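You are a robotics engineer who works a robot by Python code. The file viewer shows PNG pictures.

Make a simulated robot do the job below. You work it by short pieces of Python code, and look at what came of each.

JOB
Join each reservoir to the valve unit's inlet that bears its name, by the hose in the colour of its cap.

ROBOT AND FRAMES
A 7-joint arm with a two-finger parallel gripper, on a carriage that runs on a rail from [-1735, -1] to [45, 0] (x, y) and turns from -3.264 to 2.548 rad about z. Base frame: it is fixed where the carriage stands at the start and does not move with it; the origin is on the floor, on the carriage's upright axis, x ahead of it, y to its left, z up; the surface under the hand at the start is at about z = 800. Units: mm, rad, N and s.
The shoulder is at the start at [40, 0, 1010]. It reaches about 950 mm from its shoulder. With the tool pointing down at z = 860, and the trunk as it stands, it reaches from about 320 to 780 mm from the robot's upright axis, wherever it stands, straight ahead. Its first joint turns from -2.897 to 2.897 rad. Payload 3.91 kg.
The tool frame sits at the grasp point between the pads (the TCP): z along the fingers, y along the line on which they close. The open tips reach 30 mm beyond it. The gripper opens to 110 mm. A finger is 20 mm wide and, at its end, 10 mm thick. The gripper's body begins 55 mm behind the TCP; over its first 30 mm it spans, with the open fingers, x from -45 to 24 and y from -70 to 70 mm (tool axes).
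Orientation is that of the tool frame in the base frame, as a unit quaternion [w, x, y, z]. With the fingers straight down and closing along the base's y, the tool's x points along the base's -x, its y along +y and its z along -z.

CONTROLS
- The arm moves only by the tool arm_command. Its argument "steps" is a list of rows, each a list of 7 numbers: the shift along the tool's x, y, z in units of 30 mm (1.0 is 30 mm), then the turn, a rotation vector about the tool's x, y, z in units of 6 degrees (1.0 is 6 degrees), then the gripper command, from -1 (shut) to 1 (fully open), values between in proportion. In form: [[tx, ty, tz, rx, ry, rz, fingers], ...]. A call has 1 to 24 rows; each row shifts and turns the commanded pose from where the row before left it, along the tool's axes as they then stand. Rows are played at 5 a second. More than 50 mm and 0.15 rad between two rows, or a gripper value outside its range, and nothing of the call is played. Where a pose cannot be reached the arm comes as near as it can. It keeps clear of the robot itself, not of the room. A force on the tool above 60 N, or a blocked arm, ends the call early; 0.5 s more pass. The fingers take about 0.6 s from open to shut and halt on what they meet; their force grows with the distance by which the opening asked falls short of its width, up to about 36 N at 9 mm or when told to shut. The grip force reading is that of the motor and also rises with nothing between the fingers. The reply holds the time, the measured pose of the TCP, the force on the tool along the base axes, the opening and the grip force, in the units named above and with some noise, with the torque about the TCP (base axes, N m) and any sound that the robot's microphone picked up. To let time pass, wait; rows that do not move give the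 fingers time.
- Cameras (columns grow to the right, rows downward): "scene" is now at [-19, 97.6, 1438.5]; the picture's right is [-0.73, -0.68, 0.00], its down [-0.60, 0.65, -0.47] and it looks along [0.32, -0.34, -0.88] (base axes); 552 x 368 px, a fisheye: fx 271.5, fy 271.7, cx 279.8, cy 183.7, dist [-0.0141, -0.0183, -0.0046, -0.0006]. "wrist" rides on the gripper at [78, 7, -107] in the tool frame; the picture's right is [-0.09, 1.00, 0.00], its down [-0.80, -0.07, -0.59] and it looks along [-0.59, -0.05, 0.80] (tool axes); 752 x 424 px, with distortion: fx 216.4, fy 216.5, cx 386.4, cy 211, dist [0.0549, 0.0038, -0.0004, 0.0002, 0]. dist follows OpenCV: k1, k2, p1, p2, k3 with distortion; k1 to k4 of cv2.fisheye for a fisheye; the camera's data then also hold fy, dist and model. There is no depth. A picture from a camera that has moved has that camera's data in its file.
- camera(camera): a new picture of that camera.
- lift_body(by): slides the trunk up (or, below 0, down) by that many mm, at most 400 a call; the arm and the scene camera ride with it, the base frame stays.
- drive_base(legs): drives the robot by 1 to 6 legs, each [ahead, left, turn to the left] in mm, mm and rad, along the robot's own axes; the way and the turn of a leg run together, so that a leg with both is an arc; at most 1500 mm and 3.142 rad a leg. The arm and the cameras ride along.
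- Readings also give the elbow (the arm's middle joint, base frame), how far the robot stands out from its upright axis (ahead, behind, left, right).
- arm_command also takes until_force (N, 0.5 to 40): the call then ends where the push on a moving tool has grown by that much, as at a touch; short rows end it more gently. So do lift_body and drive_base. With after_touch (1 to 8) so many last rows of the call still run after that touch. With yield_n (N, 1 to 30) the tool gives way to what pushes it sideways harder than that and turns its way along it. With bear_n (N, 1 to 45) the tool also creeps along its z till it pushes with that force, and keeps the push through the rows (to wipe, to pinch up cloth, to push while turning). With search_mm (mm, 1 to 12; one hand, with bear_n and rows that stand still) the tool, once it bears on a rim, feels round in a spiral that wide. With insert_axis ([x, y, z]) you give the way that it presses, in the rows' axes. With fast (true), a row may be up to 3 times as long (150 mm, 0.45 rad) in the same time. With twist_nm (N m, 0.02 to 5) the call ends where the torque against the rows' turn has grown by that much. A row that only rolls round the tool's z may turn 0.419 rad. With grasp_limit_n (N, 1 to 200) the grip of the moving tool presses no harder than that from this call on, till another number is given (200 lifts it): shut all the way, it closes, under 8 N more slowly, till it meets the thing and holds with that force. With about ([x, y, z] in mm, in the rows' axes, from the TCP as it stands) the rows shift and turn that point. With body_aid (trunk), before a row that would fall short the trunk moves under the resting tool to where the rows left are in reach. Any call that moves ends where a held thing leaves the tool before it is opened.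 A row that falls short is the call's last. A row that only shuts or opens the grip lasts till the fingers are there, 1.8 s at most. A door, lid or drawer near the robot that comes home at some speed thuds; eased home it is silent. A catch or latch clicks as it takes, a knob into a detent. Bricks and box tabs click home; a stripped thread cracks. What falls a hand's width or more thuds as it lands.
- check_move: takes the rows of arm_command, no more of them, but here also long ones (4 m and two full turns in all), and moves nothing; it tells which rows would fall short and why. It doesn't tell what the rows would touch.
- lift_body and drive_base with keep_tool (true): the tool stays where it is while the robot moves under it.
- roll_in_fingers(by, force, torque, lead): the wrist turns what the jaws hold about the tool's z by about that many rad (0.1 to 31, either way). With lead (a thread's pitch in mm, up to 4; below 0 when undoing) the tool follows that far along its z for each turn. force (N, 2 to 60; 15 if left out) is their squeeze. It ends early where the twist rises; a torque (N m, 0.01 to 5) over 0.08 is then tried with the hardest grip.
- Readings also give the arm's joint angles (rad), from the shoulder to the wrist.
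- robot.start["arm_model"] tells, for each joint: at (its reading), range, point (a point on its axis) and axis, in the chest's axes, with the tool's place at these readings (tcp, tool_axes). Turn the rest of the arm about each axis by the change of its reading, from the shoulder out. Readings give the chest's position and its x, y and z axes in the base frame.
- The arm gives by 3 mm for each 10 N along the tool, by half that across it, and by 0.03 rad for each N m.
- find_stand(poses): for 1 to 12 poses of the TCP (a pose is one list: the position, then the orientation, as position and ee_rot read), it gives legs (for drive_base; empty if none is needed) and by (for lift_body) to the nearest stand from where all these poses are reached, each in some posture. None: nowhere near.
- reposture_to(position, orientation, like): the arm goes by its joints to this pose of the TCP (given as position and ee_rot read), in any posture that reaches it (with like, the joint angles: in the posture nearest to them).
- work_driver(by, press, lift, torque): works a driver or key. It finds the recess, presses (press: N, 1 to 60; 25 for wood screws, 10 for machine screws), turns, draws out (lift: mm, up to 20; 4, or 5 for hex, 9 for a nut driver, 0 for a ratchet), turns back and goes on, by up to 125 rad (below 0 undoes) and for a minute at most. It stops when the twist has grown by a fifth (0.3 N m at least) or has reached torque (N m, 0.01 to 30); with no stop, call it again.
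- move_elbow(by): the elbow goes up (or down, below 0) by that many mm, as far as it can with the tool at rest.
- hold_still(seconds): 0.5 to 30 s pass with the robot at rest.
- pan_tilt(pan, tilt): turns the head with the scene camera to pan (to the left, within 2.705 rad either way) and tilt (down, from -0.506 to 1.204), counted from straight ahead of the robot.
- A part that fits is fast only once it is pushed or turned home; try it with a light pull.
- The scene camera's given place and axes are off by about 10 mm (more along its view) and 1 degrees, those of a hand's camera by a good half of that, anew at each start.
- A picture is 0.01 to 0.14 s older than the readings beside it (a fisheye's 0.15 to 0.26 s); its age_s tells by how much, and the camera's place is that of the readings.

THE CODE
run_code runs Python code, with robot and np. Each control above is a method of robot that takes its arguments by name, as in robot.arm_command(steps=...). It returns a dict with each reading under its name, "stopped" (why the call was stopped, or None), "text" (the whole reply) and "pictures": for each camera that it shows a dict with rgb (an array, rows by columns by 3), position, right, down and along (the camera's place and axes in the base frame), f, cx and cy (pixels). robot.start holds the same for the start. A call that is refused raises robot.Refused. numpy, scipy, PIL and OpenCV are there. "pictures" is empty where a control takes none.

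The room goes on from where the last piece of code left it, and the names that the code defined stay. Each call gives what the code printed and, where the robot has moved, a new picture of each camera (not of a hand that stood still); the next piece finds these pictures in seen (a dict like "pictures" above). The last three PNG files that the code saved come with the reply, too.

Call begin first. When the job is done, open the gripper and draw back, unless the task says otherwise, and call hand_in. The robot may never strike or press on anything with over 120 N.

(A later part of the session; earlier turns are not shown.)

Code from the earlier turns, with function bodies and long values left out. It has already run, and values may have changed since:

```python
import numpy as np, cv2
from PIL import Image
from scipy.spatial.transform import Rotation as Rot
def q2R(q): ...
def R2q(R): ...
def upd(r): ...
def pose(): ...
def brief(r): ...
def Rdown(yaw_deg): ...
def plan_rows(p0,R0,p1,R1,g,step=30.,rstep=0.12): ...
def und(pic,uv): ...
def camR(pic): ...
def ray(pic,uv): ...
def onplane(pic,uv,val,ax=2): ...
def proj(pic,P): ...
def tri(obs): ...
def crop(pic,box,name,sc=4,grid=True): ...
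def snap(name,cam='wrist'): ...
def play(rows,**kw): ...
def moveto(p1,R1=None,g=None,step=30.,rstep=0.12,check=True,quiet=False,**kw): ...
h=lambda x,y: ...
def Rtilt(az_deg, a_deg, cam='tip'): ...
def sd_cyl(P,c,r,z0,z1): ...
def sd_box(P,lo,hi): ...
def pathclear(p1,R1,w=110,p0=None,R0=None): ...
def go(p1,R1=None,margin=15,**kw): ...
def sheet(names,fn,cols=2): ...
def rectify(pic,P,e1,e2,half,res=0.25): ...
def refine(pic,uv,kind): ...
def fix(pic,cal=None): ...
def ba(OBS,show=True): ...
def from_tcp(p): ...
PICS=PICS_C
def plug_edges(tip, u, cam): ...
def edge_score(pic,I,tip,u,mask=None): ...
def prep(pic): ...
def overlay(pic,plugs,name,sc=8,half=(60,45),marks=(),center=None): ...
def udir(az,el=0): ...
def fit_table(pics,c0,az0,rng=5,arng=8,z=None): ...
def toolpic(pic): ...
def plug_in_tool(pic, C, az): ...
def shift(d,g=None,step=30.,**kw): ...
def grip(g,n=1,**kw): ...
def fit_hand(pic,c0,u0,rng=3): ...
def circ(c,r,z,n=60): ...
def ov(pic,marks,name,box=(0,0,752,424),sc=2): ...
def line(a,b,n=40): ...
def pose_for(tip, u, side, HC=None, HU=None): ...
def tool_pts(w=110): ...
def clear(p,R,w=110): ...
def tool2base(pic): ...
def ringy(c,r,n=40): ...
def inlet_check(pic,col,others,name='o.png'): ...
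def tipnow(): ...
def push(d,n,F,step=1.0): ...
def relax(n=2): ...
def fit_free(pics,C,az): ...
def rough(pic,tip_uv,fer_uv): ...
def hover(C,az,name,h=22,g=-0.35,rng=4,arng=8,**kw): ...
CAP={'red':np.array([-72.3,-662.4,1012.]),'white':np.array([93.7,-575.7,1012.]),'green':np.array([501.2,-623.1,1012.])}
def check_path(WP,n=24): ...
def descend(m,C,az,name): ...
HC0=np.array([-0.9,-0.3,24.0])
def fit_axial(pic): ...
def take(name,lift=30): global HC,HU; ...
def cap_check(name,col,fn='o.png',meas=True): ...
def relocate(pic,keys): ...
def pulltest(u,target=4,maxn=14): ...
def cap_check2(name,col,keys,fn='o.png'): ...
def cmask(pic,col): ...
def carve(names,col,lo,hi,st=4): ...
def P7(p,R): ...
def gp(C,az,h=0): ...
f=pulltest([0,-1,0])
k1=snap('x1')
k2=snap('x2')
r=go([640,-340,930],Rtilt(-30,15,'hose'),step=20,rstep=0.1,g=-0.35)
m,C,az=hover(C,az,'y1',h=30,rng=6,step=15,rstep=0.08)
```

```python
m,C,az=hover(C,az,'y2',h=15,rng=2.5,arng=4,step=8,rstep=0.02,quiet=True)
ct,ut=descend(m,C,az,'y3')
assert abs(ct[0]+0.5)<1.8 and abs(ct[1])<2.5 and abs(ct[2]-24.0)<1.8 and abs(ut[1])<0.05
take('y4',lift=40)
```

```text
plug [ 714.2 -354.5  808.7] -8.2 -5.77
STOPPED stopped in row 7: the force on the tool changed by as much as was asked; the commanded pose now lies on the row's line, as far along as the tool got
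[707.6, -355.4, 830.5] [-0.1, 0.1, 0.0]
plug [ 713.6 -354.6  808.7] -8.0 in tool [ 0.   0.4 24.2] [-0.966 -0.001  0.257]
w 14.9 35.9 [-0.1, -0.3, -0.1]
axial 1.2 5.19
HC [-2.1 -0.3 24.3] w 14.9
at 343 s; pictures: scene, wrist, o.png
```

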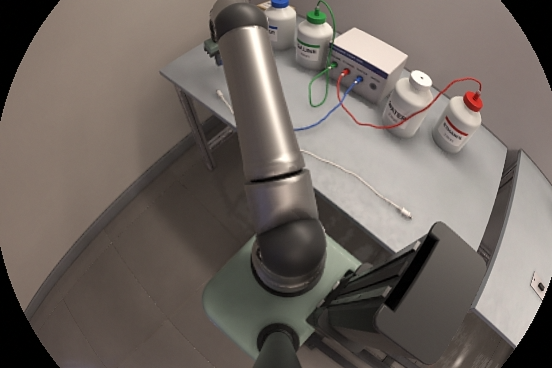

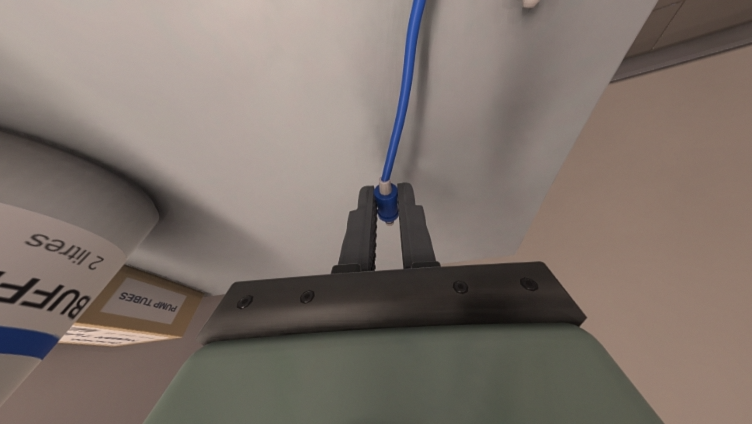

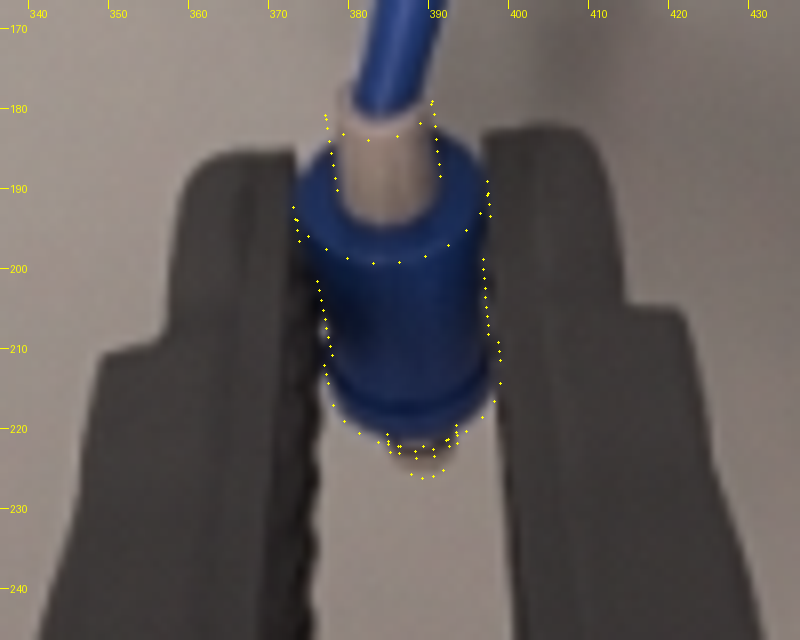

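```python
PHI=100
WP=[([610,-330,1060],Rtilt(25,10,'hose')),pose_for([560,-380,1080],udir(70,-45),[0,0,1]),pose_for([620,-500,1070],udir(PHI,-80),udir(PHI)),pose_for(CAP['blue']+[0,0,30],[0,0,-1],udir(PHI)),pose_for(CAP['blue']+[0,0,-22],[0,0,-1],udir(PHI))]
t=check_path(WP); print(t); assert 'every row' in t
for p,R in WP[:2]: r=go(p,R,step=12,rstep=0.05)
z1=snap('z1'); crop(z1,(0,0,752,424),'o.png',2)
r=go(*WP[2],step=10,rstep=0.05)
gs=snap('gs','scene'); crop(gs,(240,0,460,160),'s.png',5)
```

```text
every row is in reach
clearance (41.5, 'table', 'finger', np.float64(0.0))
t 346.8 pos [609.6, -328.7, 1058.3] q [0.086, -0.213, 0.973, 0.017] F [0.2, 0.5, -0.2] T [0.02, 0.0, 0.02] w 14.9 gf 36.4 stop None
  j [0.724, 0.6, 0.204, 1.199, 0.033, 1.253, -1.004] elbow [269.6, -156.1, 1300.8]
   joints allow a turn about the tool's z of : [4.363, -2.443]
  err [-0.4  1.3 -1.7] [-0.16 -0.14 -0.32]
clearance (203.9, 'green', 'finger', np.float64(1.0))
t 351.4 pos [555.8, -390.2, 1122.0] q [-0.214, -0.555, 0.79, -0.146] F [-0.1, -0.7, 0.4] T [0.02, 0.02, -0.01] w 14.9 gf 35.6 stop None
  j [0.585, 0.546, 0.112, 1.169, -0.59, 1.384, -1.618] elbow [273.0, -123.7, 1316.7]
   joints allow a turn about the tool's z of : [5.411, -1.396]
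  err [-0.7 -1.5  0.2] [0.29 0.31 0.07]
clearance (126.9, 'blue', 'finger', np.float64(1.0))
t 355.2 pos [618.1, -481.2, 1109.4] q [0.346, 0.644, -0.54, 0.417] F [-0.2, -0.3, -0.3] T [0.0, 0.01, 0.01] w 14.9 gf 36.4 stop None
  j [0.463, 0.586, -0.106, 1.401, -1.321, 0.735, -1.407] elbow [293.5, -111.1, 1305.4]
   joints allow a turn about the tool's z of : [5.934, -1.571]
  err [ 1.2  2.8 -0.2] [-0.37 -0.34  0.21]
at 355 s; pictures: scene, wrist, o.png, s.png
```

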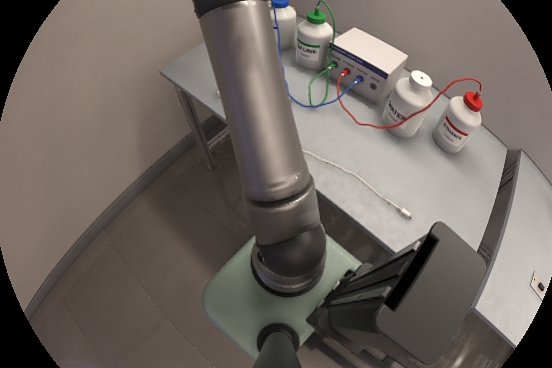

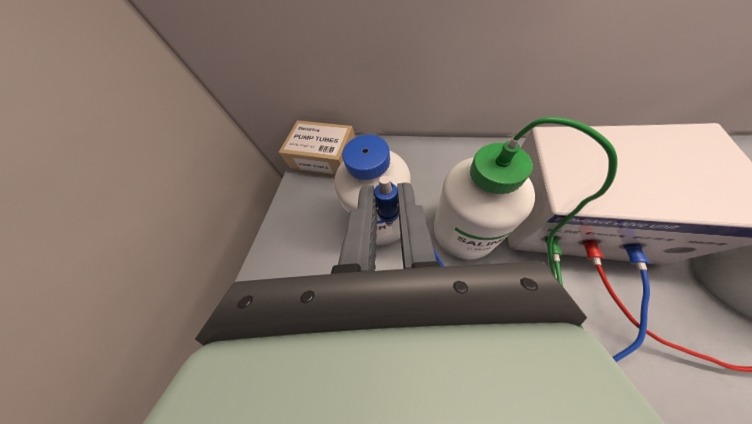

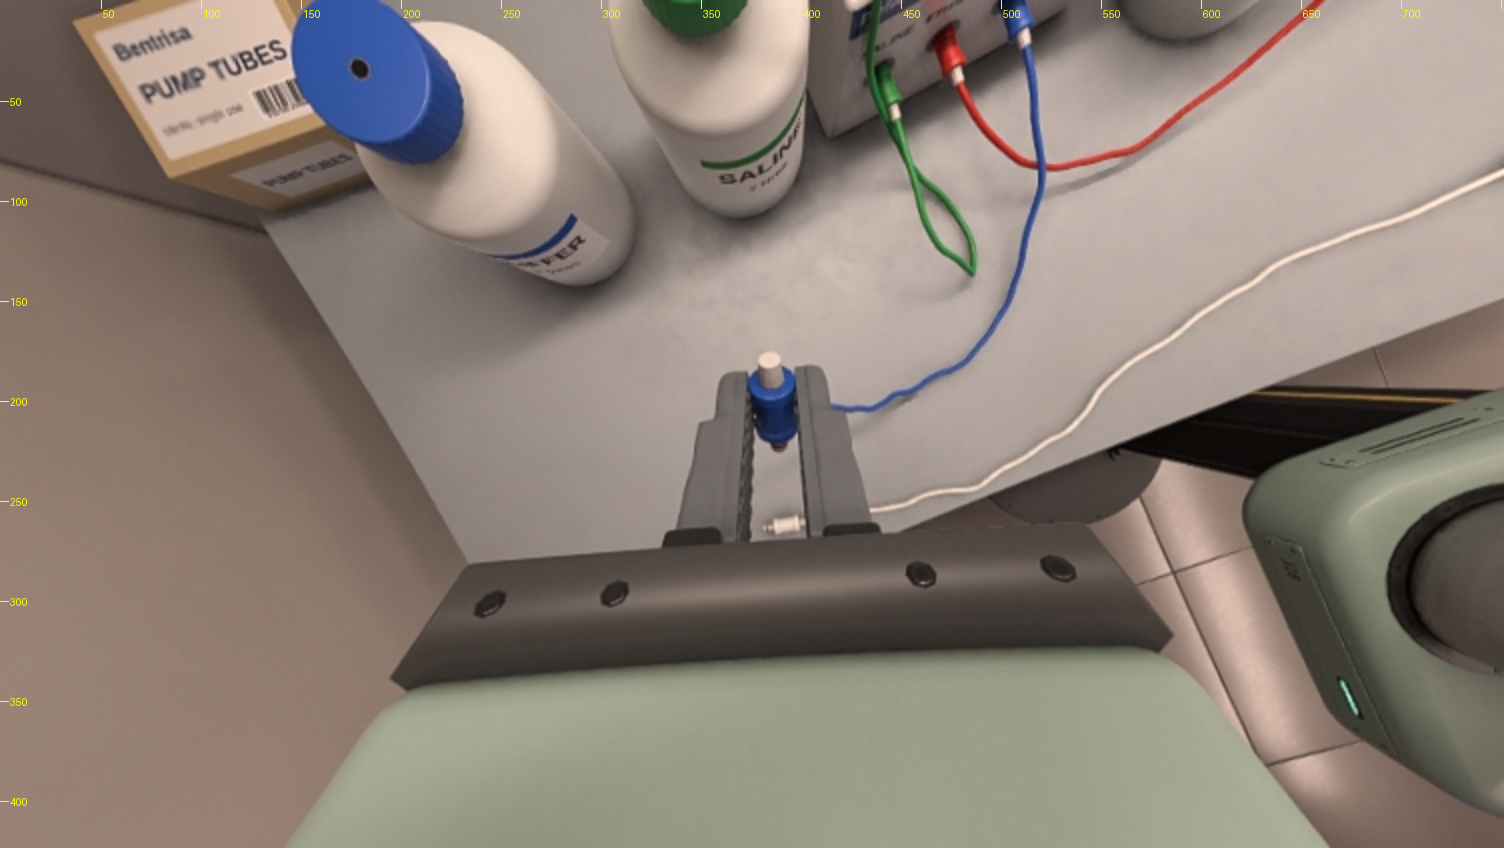

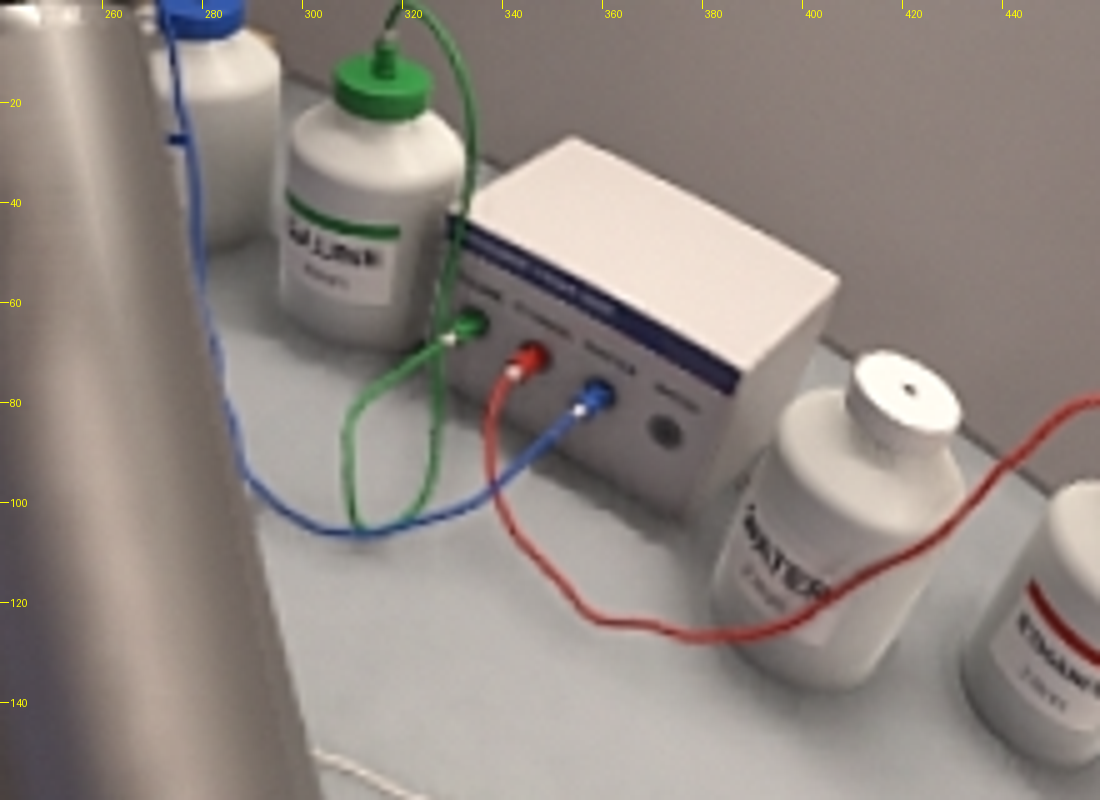

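```python
r=upd(robot.pan_tilt(pan=-0.8,tilt=0.55)); brief(r)
gs=snap('gs','scene'); u=proj(gs,pose()[0])[0]; print(u); crop(gs,(u[0]-70,u[1]-60,u[0]+90,u[1]+100),'s.png',6)
z2=snap('z2'); crop(z2,(318,150,478,290),'o.png',7)
crop(z1,(340,160,460,250),'o2.png',8)
```

```text
t 356.6 pos [618.2, -481.1, 1109.6] q [0.345, 0.644, -0.54, 0.418] F [-0.4, -0.2, -0.7] T [0.03, 0.01, 0.0] w 14.9 gf 35.9 stop None
  j [0.463, 0.586, -0.106, 1.401, -1.319, 0.737, -1.407] elbow [293.5, -111.1, 1305.4]
[272.25700051 153.35057817]
at 357 s; pictures: scene, wrist, s.png, o.png, o2.png
```

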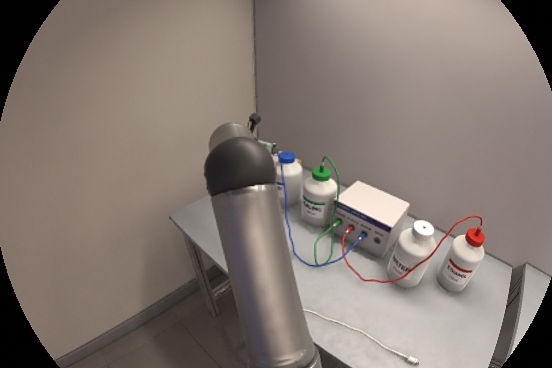

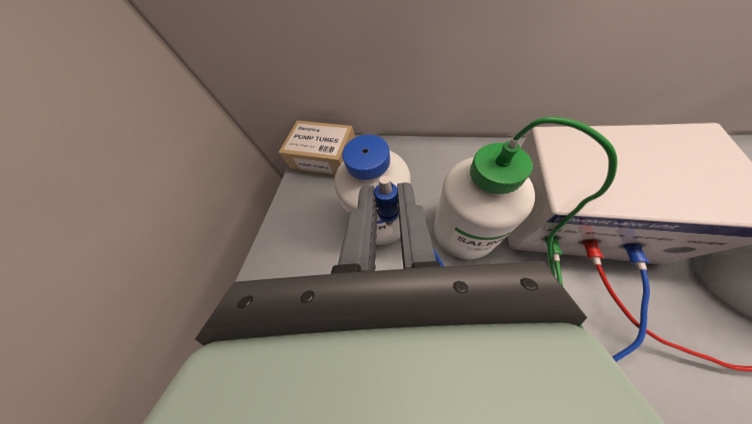

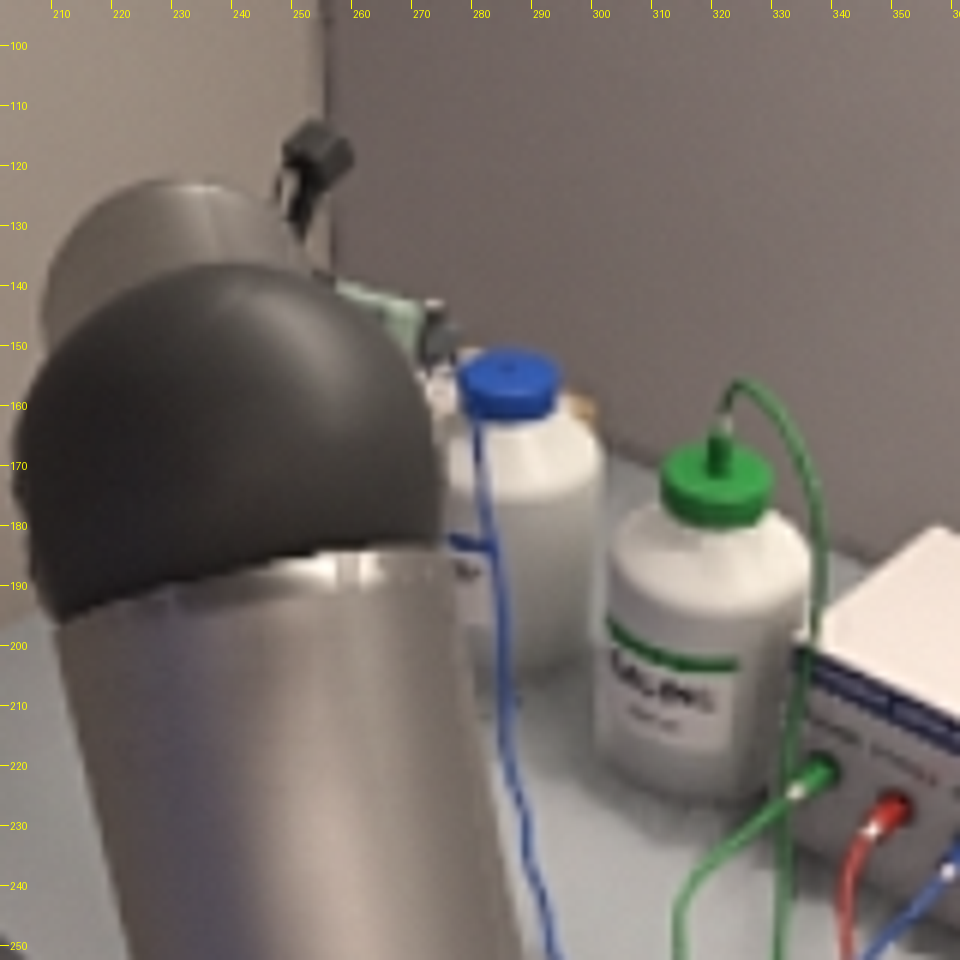

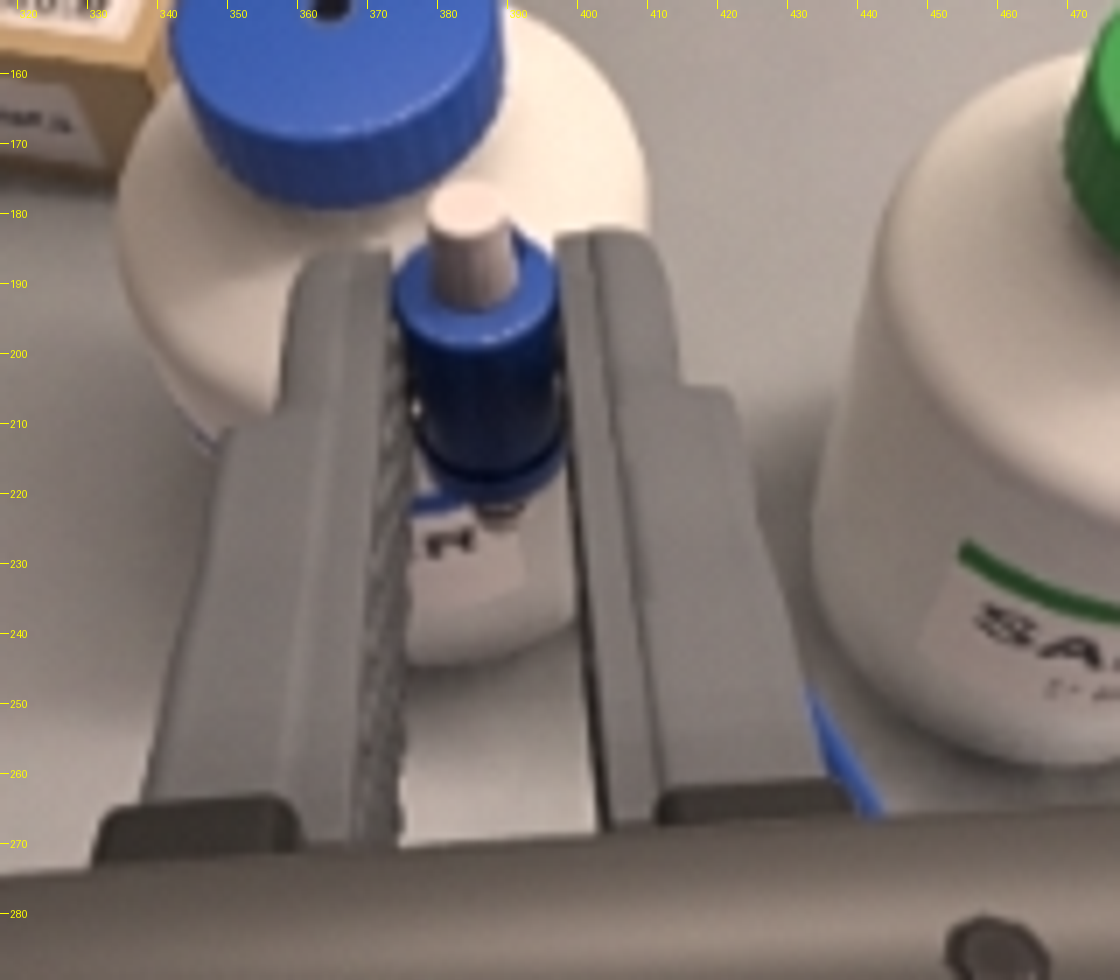

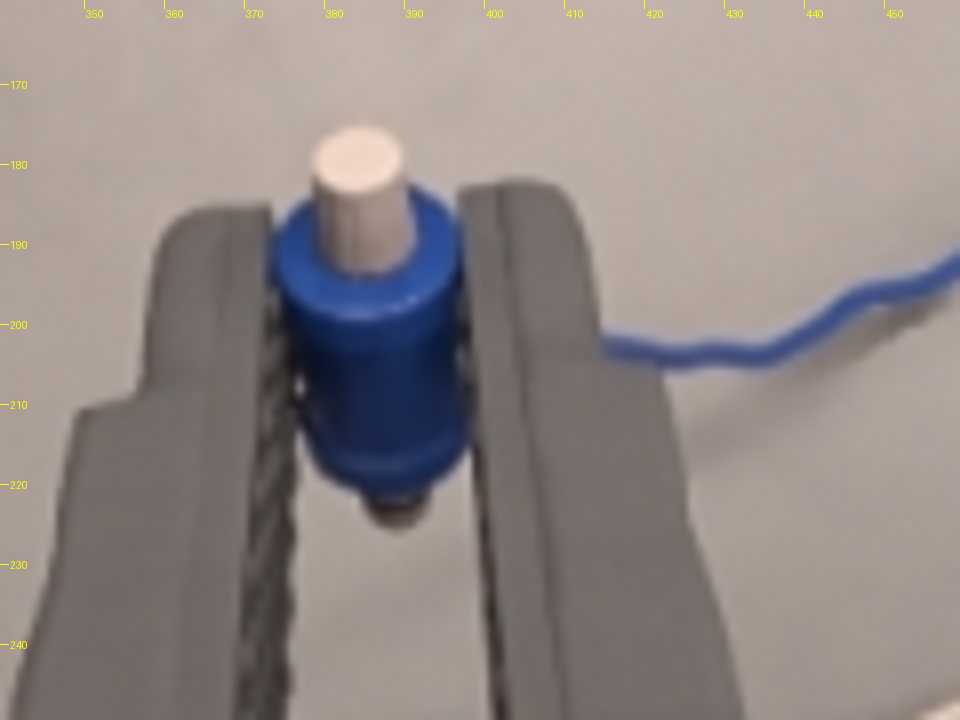

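```python
r=go(*WP[1],step=12,rstep=0.05,quiet=True); snap('z3')
r=go(*WP[0],step=12,rstep=0.05,quiet=True); snap('z4')
r=go([650,-350,960],Rtilt(0,15,'hose'),step=12,rstep=0.05,quiet=True); snap('z5')
sheet(['z3','z4','z5'],'sheet.png')
```

```text
at 368 s; pictures: scene, wrist, sheet.png
```

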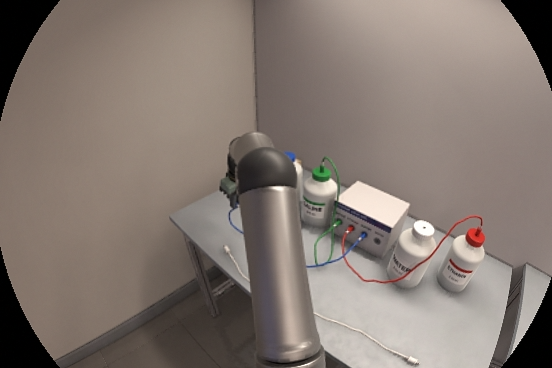

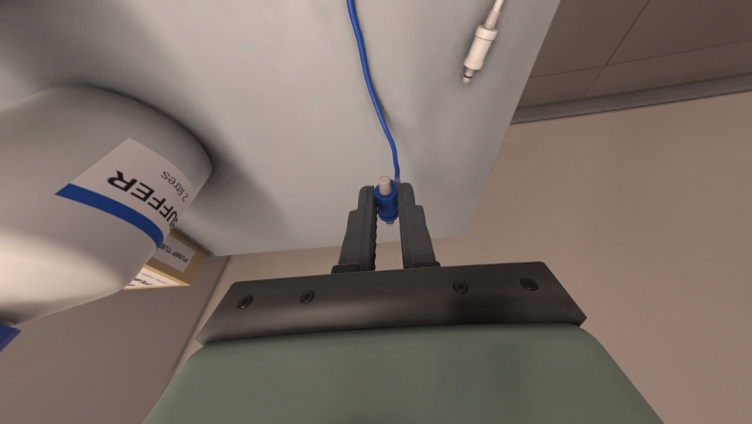

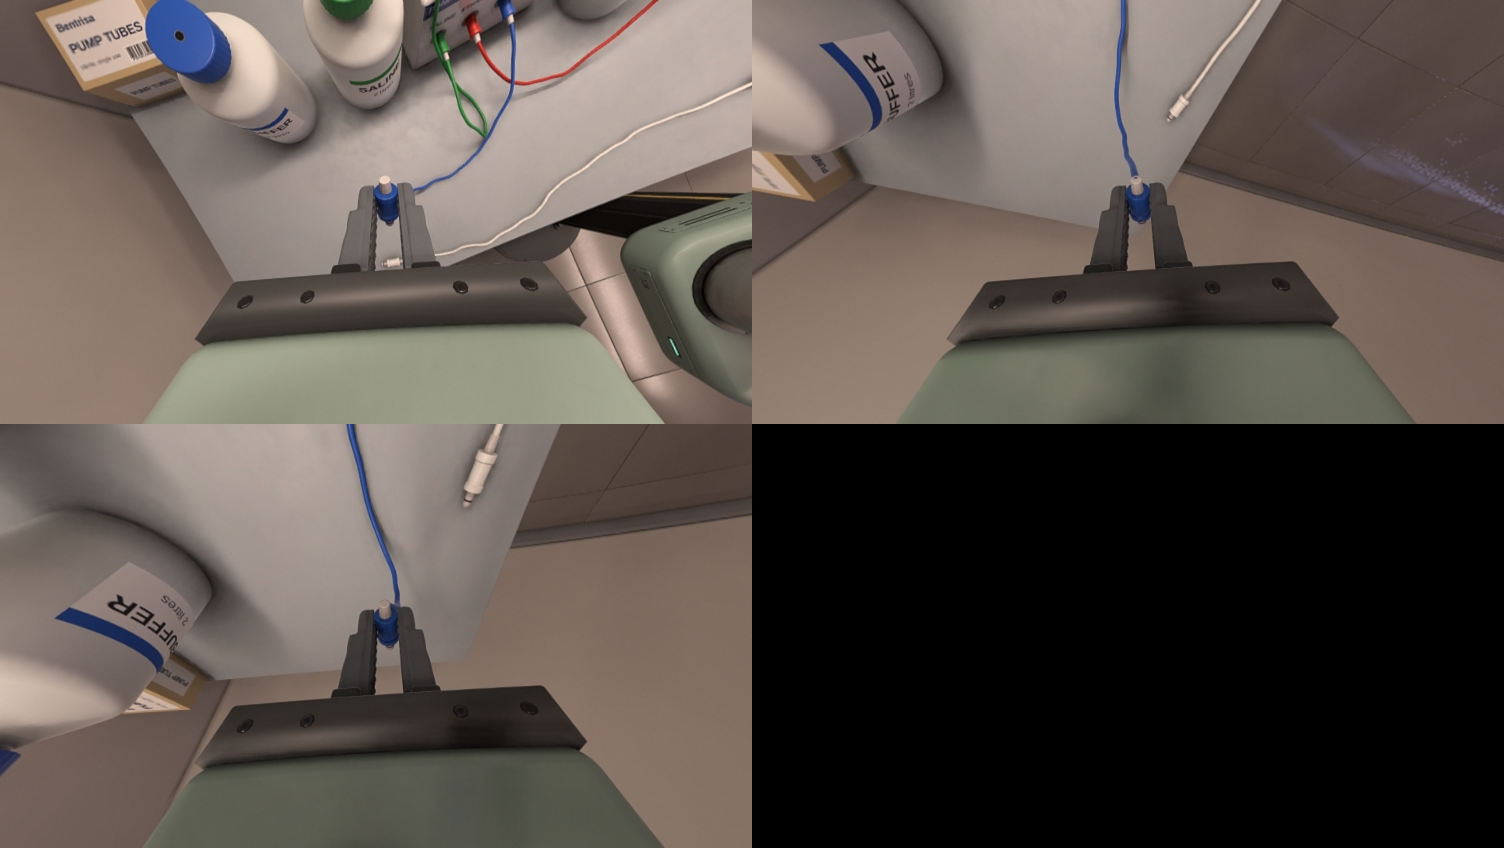

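```python
gs=snap('gs','scene'); u=proj(gs,pose()[0])[0]; crop(gs,(u[0]-50,u[1]-40,u[0]+70,u[1]+80),'s.png',8)
r=go([730,-370,900],Rtilt(0,18,'hose'),step=8,rstep=0.05,quiet=True,until_force=3); snap('z6'); print(r['position'],r['wrist_force'])
r=go([750,-370,850],Rtilt(0,20,'hose'),step=8,rstep=0.05,quiet=True,until_force=3); snap('z7'); print(r['position'],r['wrist_force'])
sheet(['z6','z7'],'sheet.png')
crop(PICS['z7'],(330,120,450,240),'o.png',7)
```

```text
[728.8, -369.8, 897.8] [0.0, -0.1, 1.3]
[749.2, -368.4, 852.6] [-0.4, -0.2, 0.5]
at 375 s; pictures: scene, wrist, s.png, sheet.png, o.png
```

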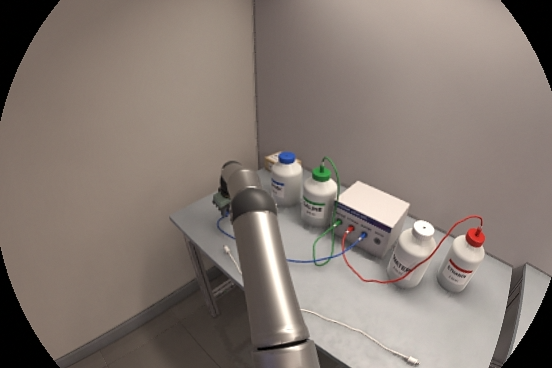

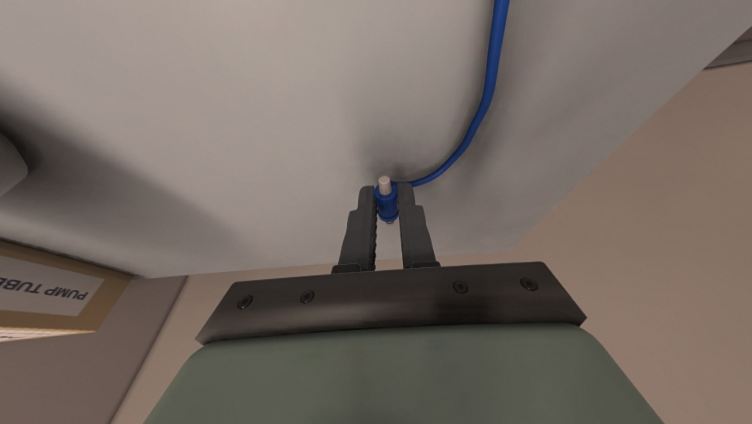

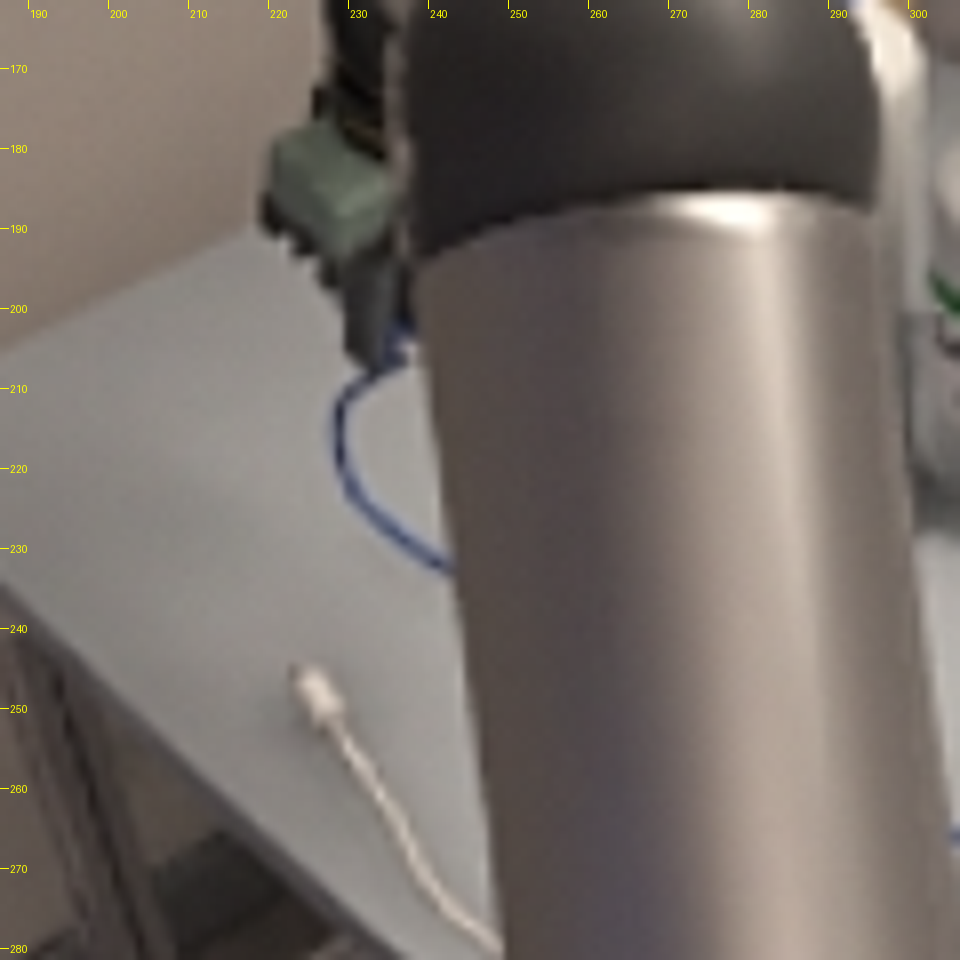

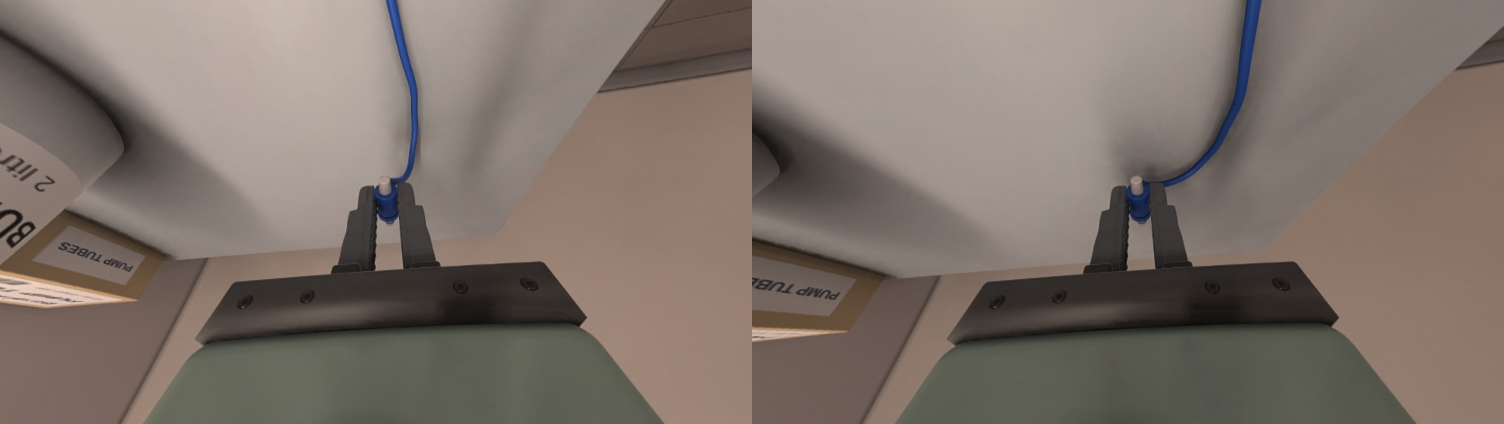

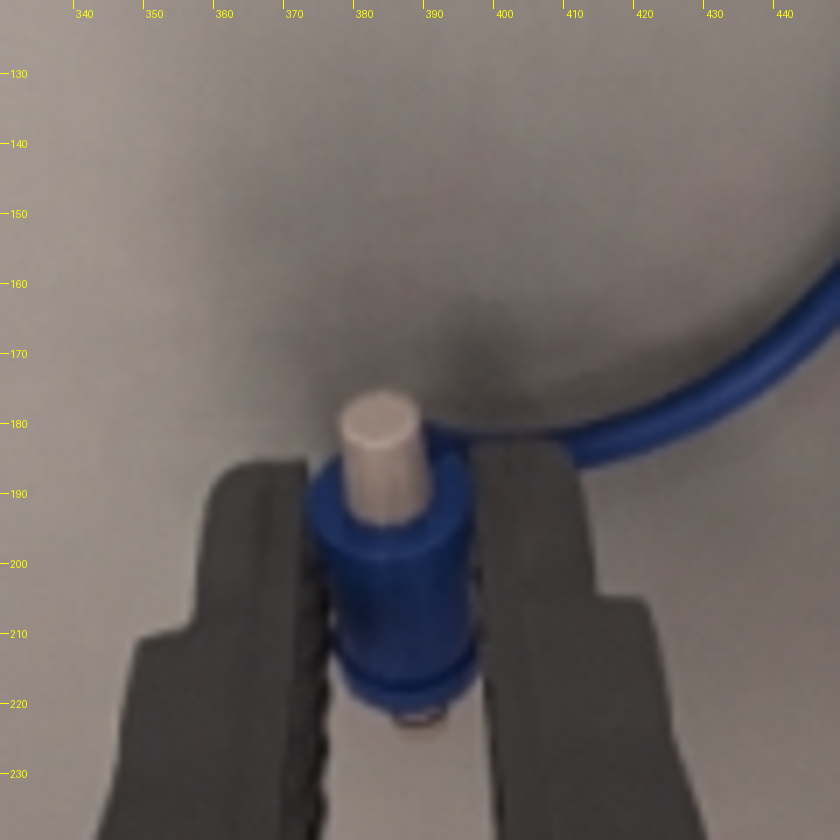

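```python
r=go([745,-390,850],Rtilt(-45,15,'hose'),step=8,rstep=0.06,quiet=True); snap('z8')
r=go([720,-420,850],Rtilt(-85,15,'hose'),step=8,rstep=0.06,quiet=True); snap('z9')
r=go([720,-440,855],Rtilt(-40,15,'hose'),step=8,rstep=0.06,quiet=True); snap('z10')
r=go([720,-440,860],Rtilt(-10,18,'hose'),step=8,rstep=0.06,quiet=True); snap('z11')
sheet(['z8','z9','z10','z11'],'sheet.png')
```

```text
at 386 s; pictures: scene, wrist, sheet.png
```

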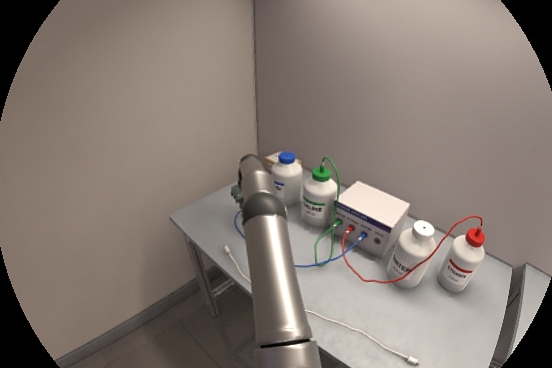

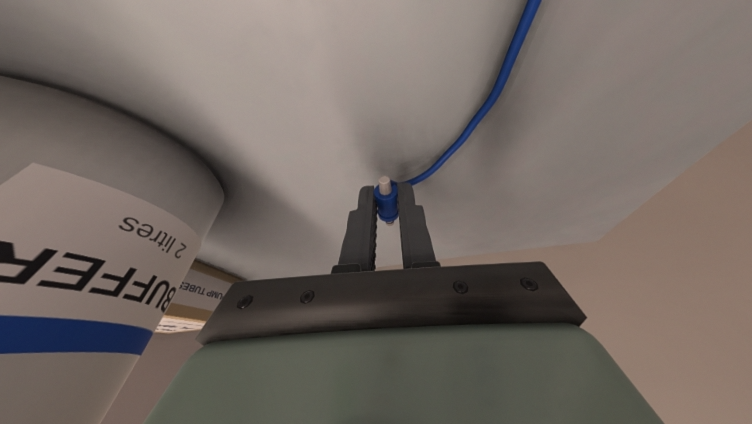

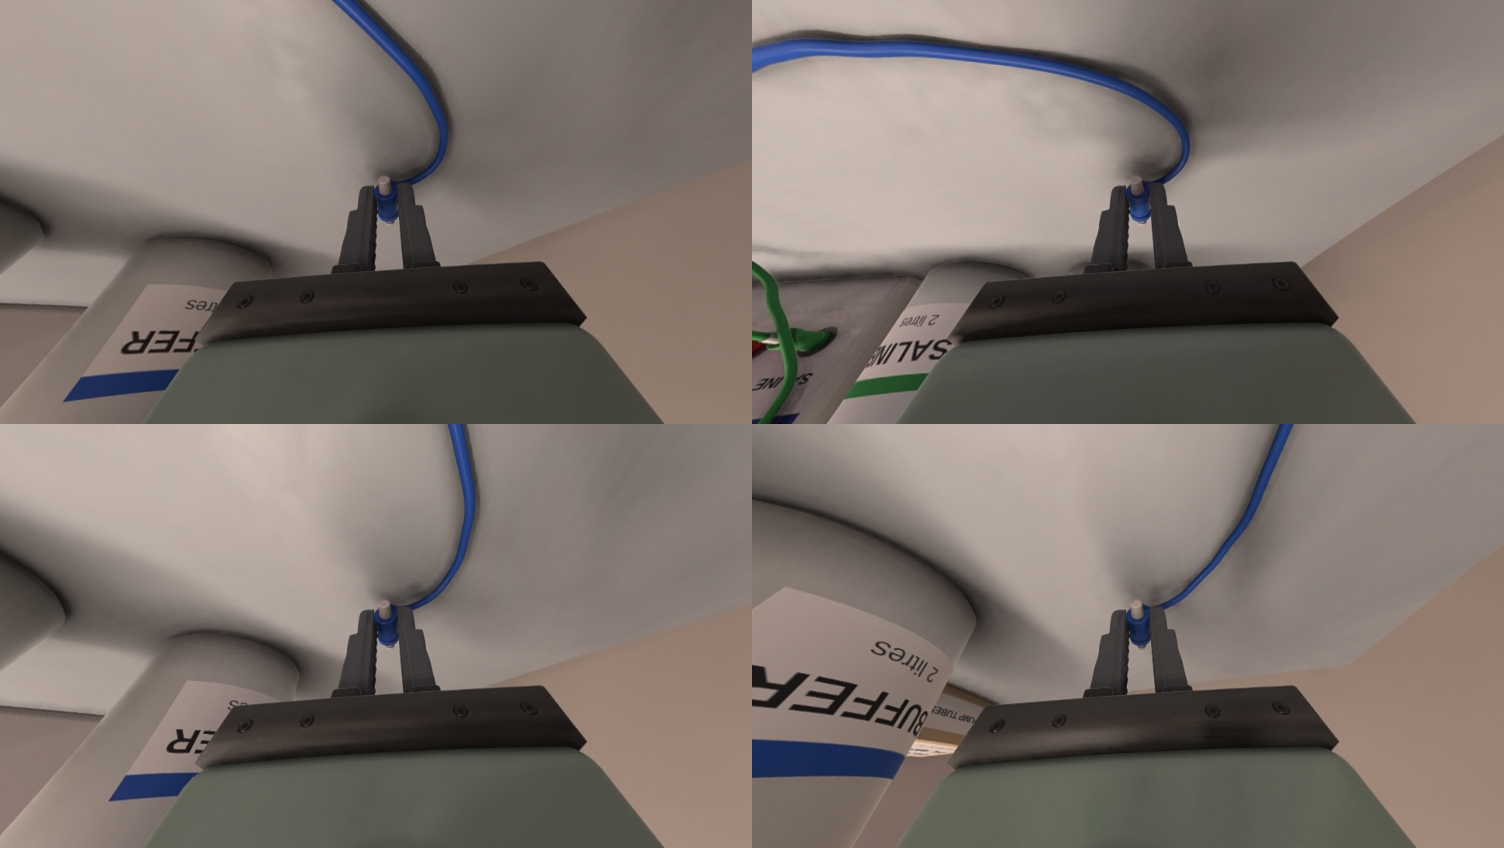

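```python
r=go([690,-410,845],Rtilt(-10,15,'hose'),step=8,rstep=0.06,quiet=True,margin=5)
r=shift([0,0,-15],step=1.0,until_force=2.5); print(r['position'],r['wrist_force']); snap('z12')
r=grip(-0.66); r=grip(-0.55); r=grip(-0.2,2); snap('z13')
r=shift([0,0,45],step=8); r=upd(robot.hold_still(seconds=1)); snap('z14')
ims=[np.array(crop(PICS[n],(316,110,466,240),'c.png',4)) for n in('z12','z13','z14')]
Image.fromarray(np.hstack(ims)).save('c.png')
```

```text
STOPPED stopped in row 10: the force on the tool changed by as much as was asked; the commanded pose now lies on the row's line, as far along as the tool got
[689.4, -409.9, 835.8] [-0.2, -0.7, 1.4]
at 395 s; pictures: scene, wrist, c.png
```

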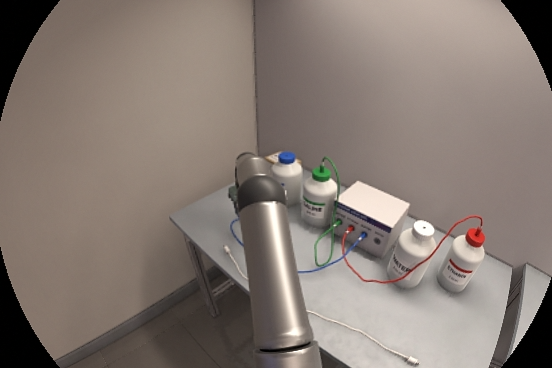

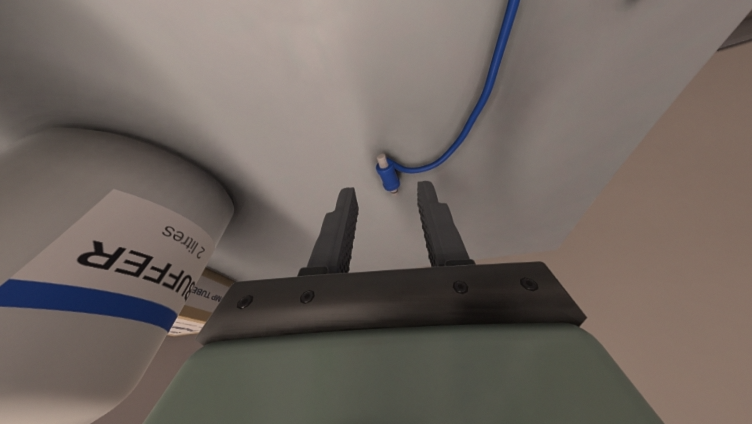

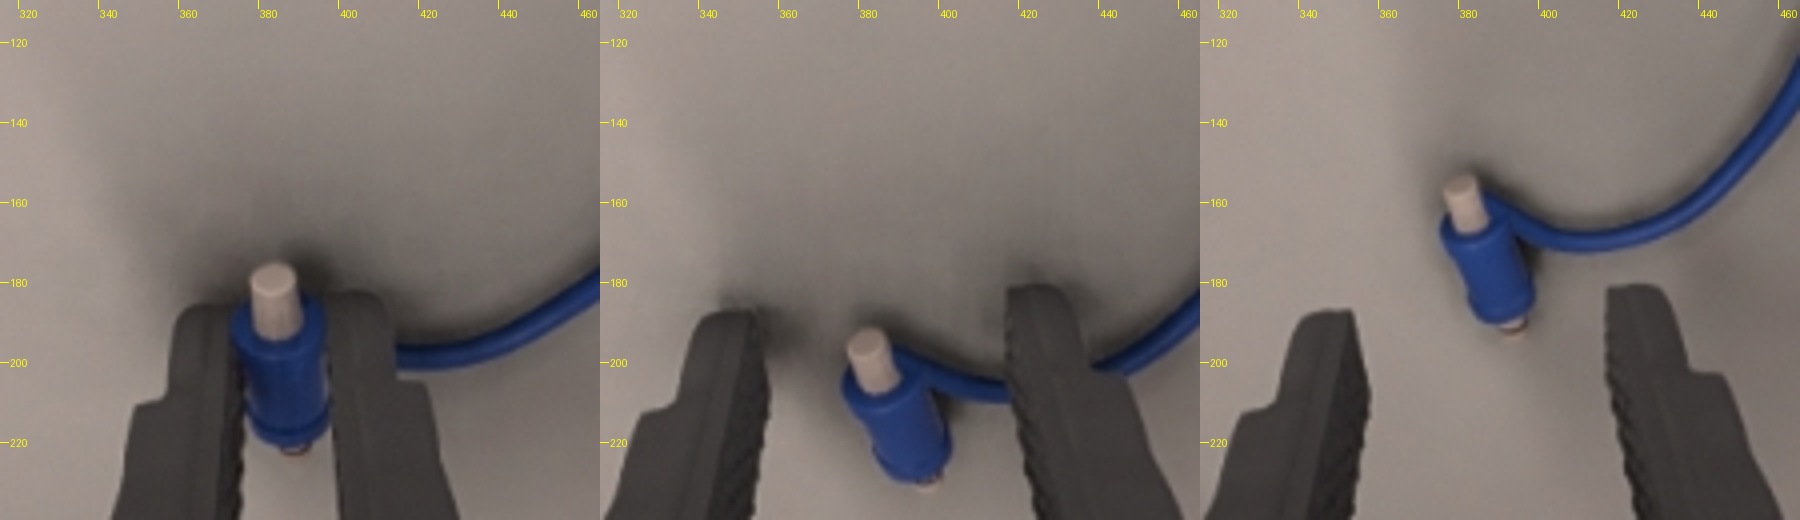

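```python
Z=fix(PICS['z14']); C,az=rough(Z,(394,191),(380.5,155.5)); C,az,sc=fit_table([Z],C,az,4,8); print(C,az,sc)
r=go(C+[0,-20,50],Rtilt(az-90,0,'hose'),g=0.3,step=12,rstep=0.08,quiet=True); A1=fix(snap('aa1'))
r=go(C+[-10,0,45],Rtilt(az+70,0,'hose'),g=0.3,step=12,rstep=0.08,quiet=True); A2=fix(snap('aa2'))
print(fit_free([Z,A1,A2],C,az))
for n,P in(('o.png',A1),('o2.png',A2)): overlay(P,[(C+28*udir(az),udir(az))],n,half=(65,55))
```

```text
len 45.8
[ 712.66280503 -412.81705952  808.7       ] 0.856044924432136 -5.485659599304199
CHECK: would fall short: row 14, 15, 17, 18 (row 14: the arm is stretched; short by 3.0 mm and 0.07 rad; no clear posture reaches the last pose from here; it does with the tool turned by [0.0, -0.524, 0.0] rad about the base axes; with body_aid the robot looks for a place from which the rows are in reach)
Traceback (most recent call last):
  File "code74", line 3, in <module>
    r=go(C+[0,-20,50],Rtilt(az-90,0,'hose'),g=0.3,step=12,rstep=0.08,quiet=True); A1=fix(snap('aa1'))
  File "code6", line 43, in go
    return moveto(p1,R1,**kw)
  File "code3", line 18, in moveto
    print('CHECK:',t); raise RuntimeError('not in reach')
                       ^^^^^^^^^^^^^^^^^^^^^^^^^^^^^^^^^^
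RuntimeError: not in reach
at 395 s; pictures: scene, wrist
```

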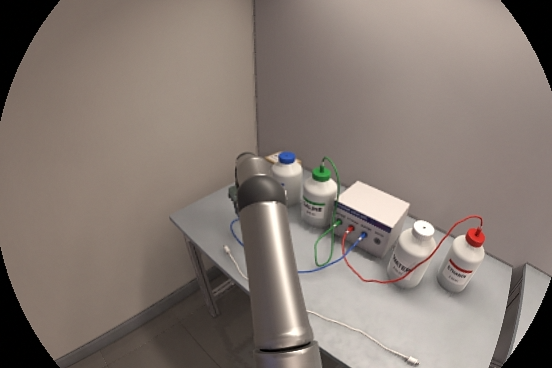

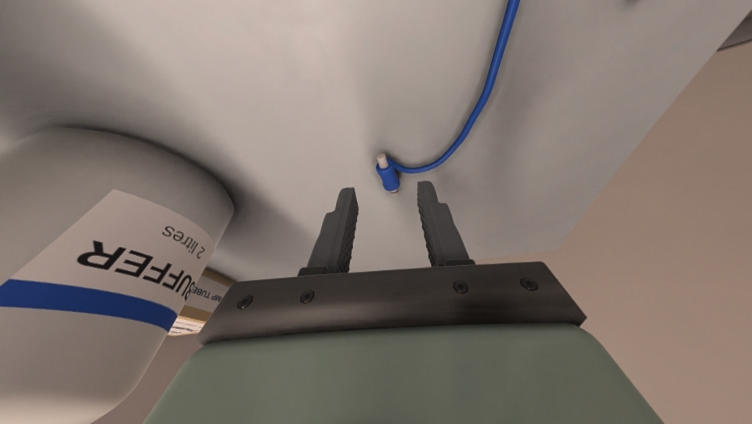

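```python
R1=Rot.from_rotvec([0,-np.radians(14),0]).as_matrix()@Rtilt(-90,5,'hose')
r=go(C+[-15,-25,45],R1,g=0.5,step=12,rstep=0.08,quiet=True); A1=fix(snap('aa1'))
print(fit_free([Z,A1],C,az))
overlay(A1,[(C+28*udir(az),udir(az))],'o.png',half=(65,55))
```

```text
Traceback (most recent call last):
  File "code75", line 3, in <module>
    r=go(C+[-15,-25,45],R1,g=0.5,step=12,rstep=0.08,quiet=True); A1=fix(snap('aa1'))
  File "code6", line 41, in go
    if c[0]<margin: raise RuntimeError('clearance %s'%(c,))
                    ^^^^^^^^^^^^^^^^^^^^^^^^^^^^^^^^^^^^^^^
RuntimeError: clearance (11.2, 'table', 'finger', np.float64(1.0))
at 395 s; pictures: none, as the robot has not moved
```

```python
r=go(C+[-15,-25,57],R1,g=0.5,step=12,rstep=0.08,quiet=True); A1=fix(snap('aa1'))
print(fit_free([Z,A1],C,az))
overlay(A1,[(C+28*udir(az),udir(az))],'o.png',half=(65,55))
```

```text
(array([ 712.32030261, -412.27440187,  809.30794784]), np.float64(1.6847586014711282), np.float64(-3.5193284110392136), np.float64(-9.42308521270752))
at 399 s; pictures: scene, wrist, o.png
```

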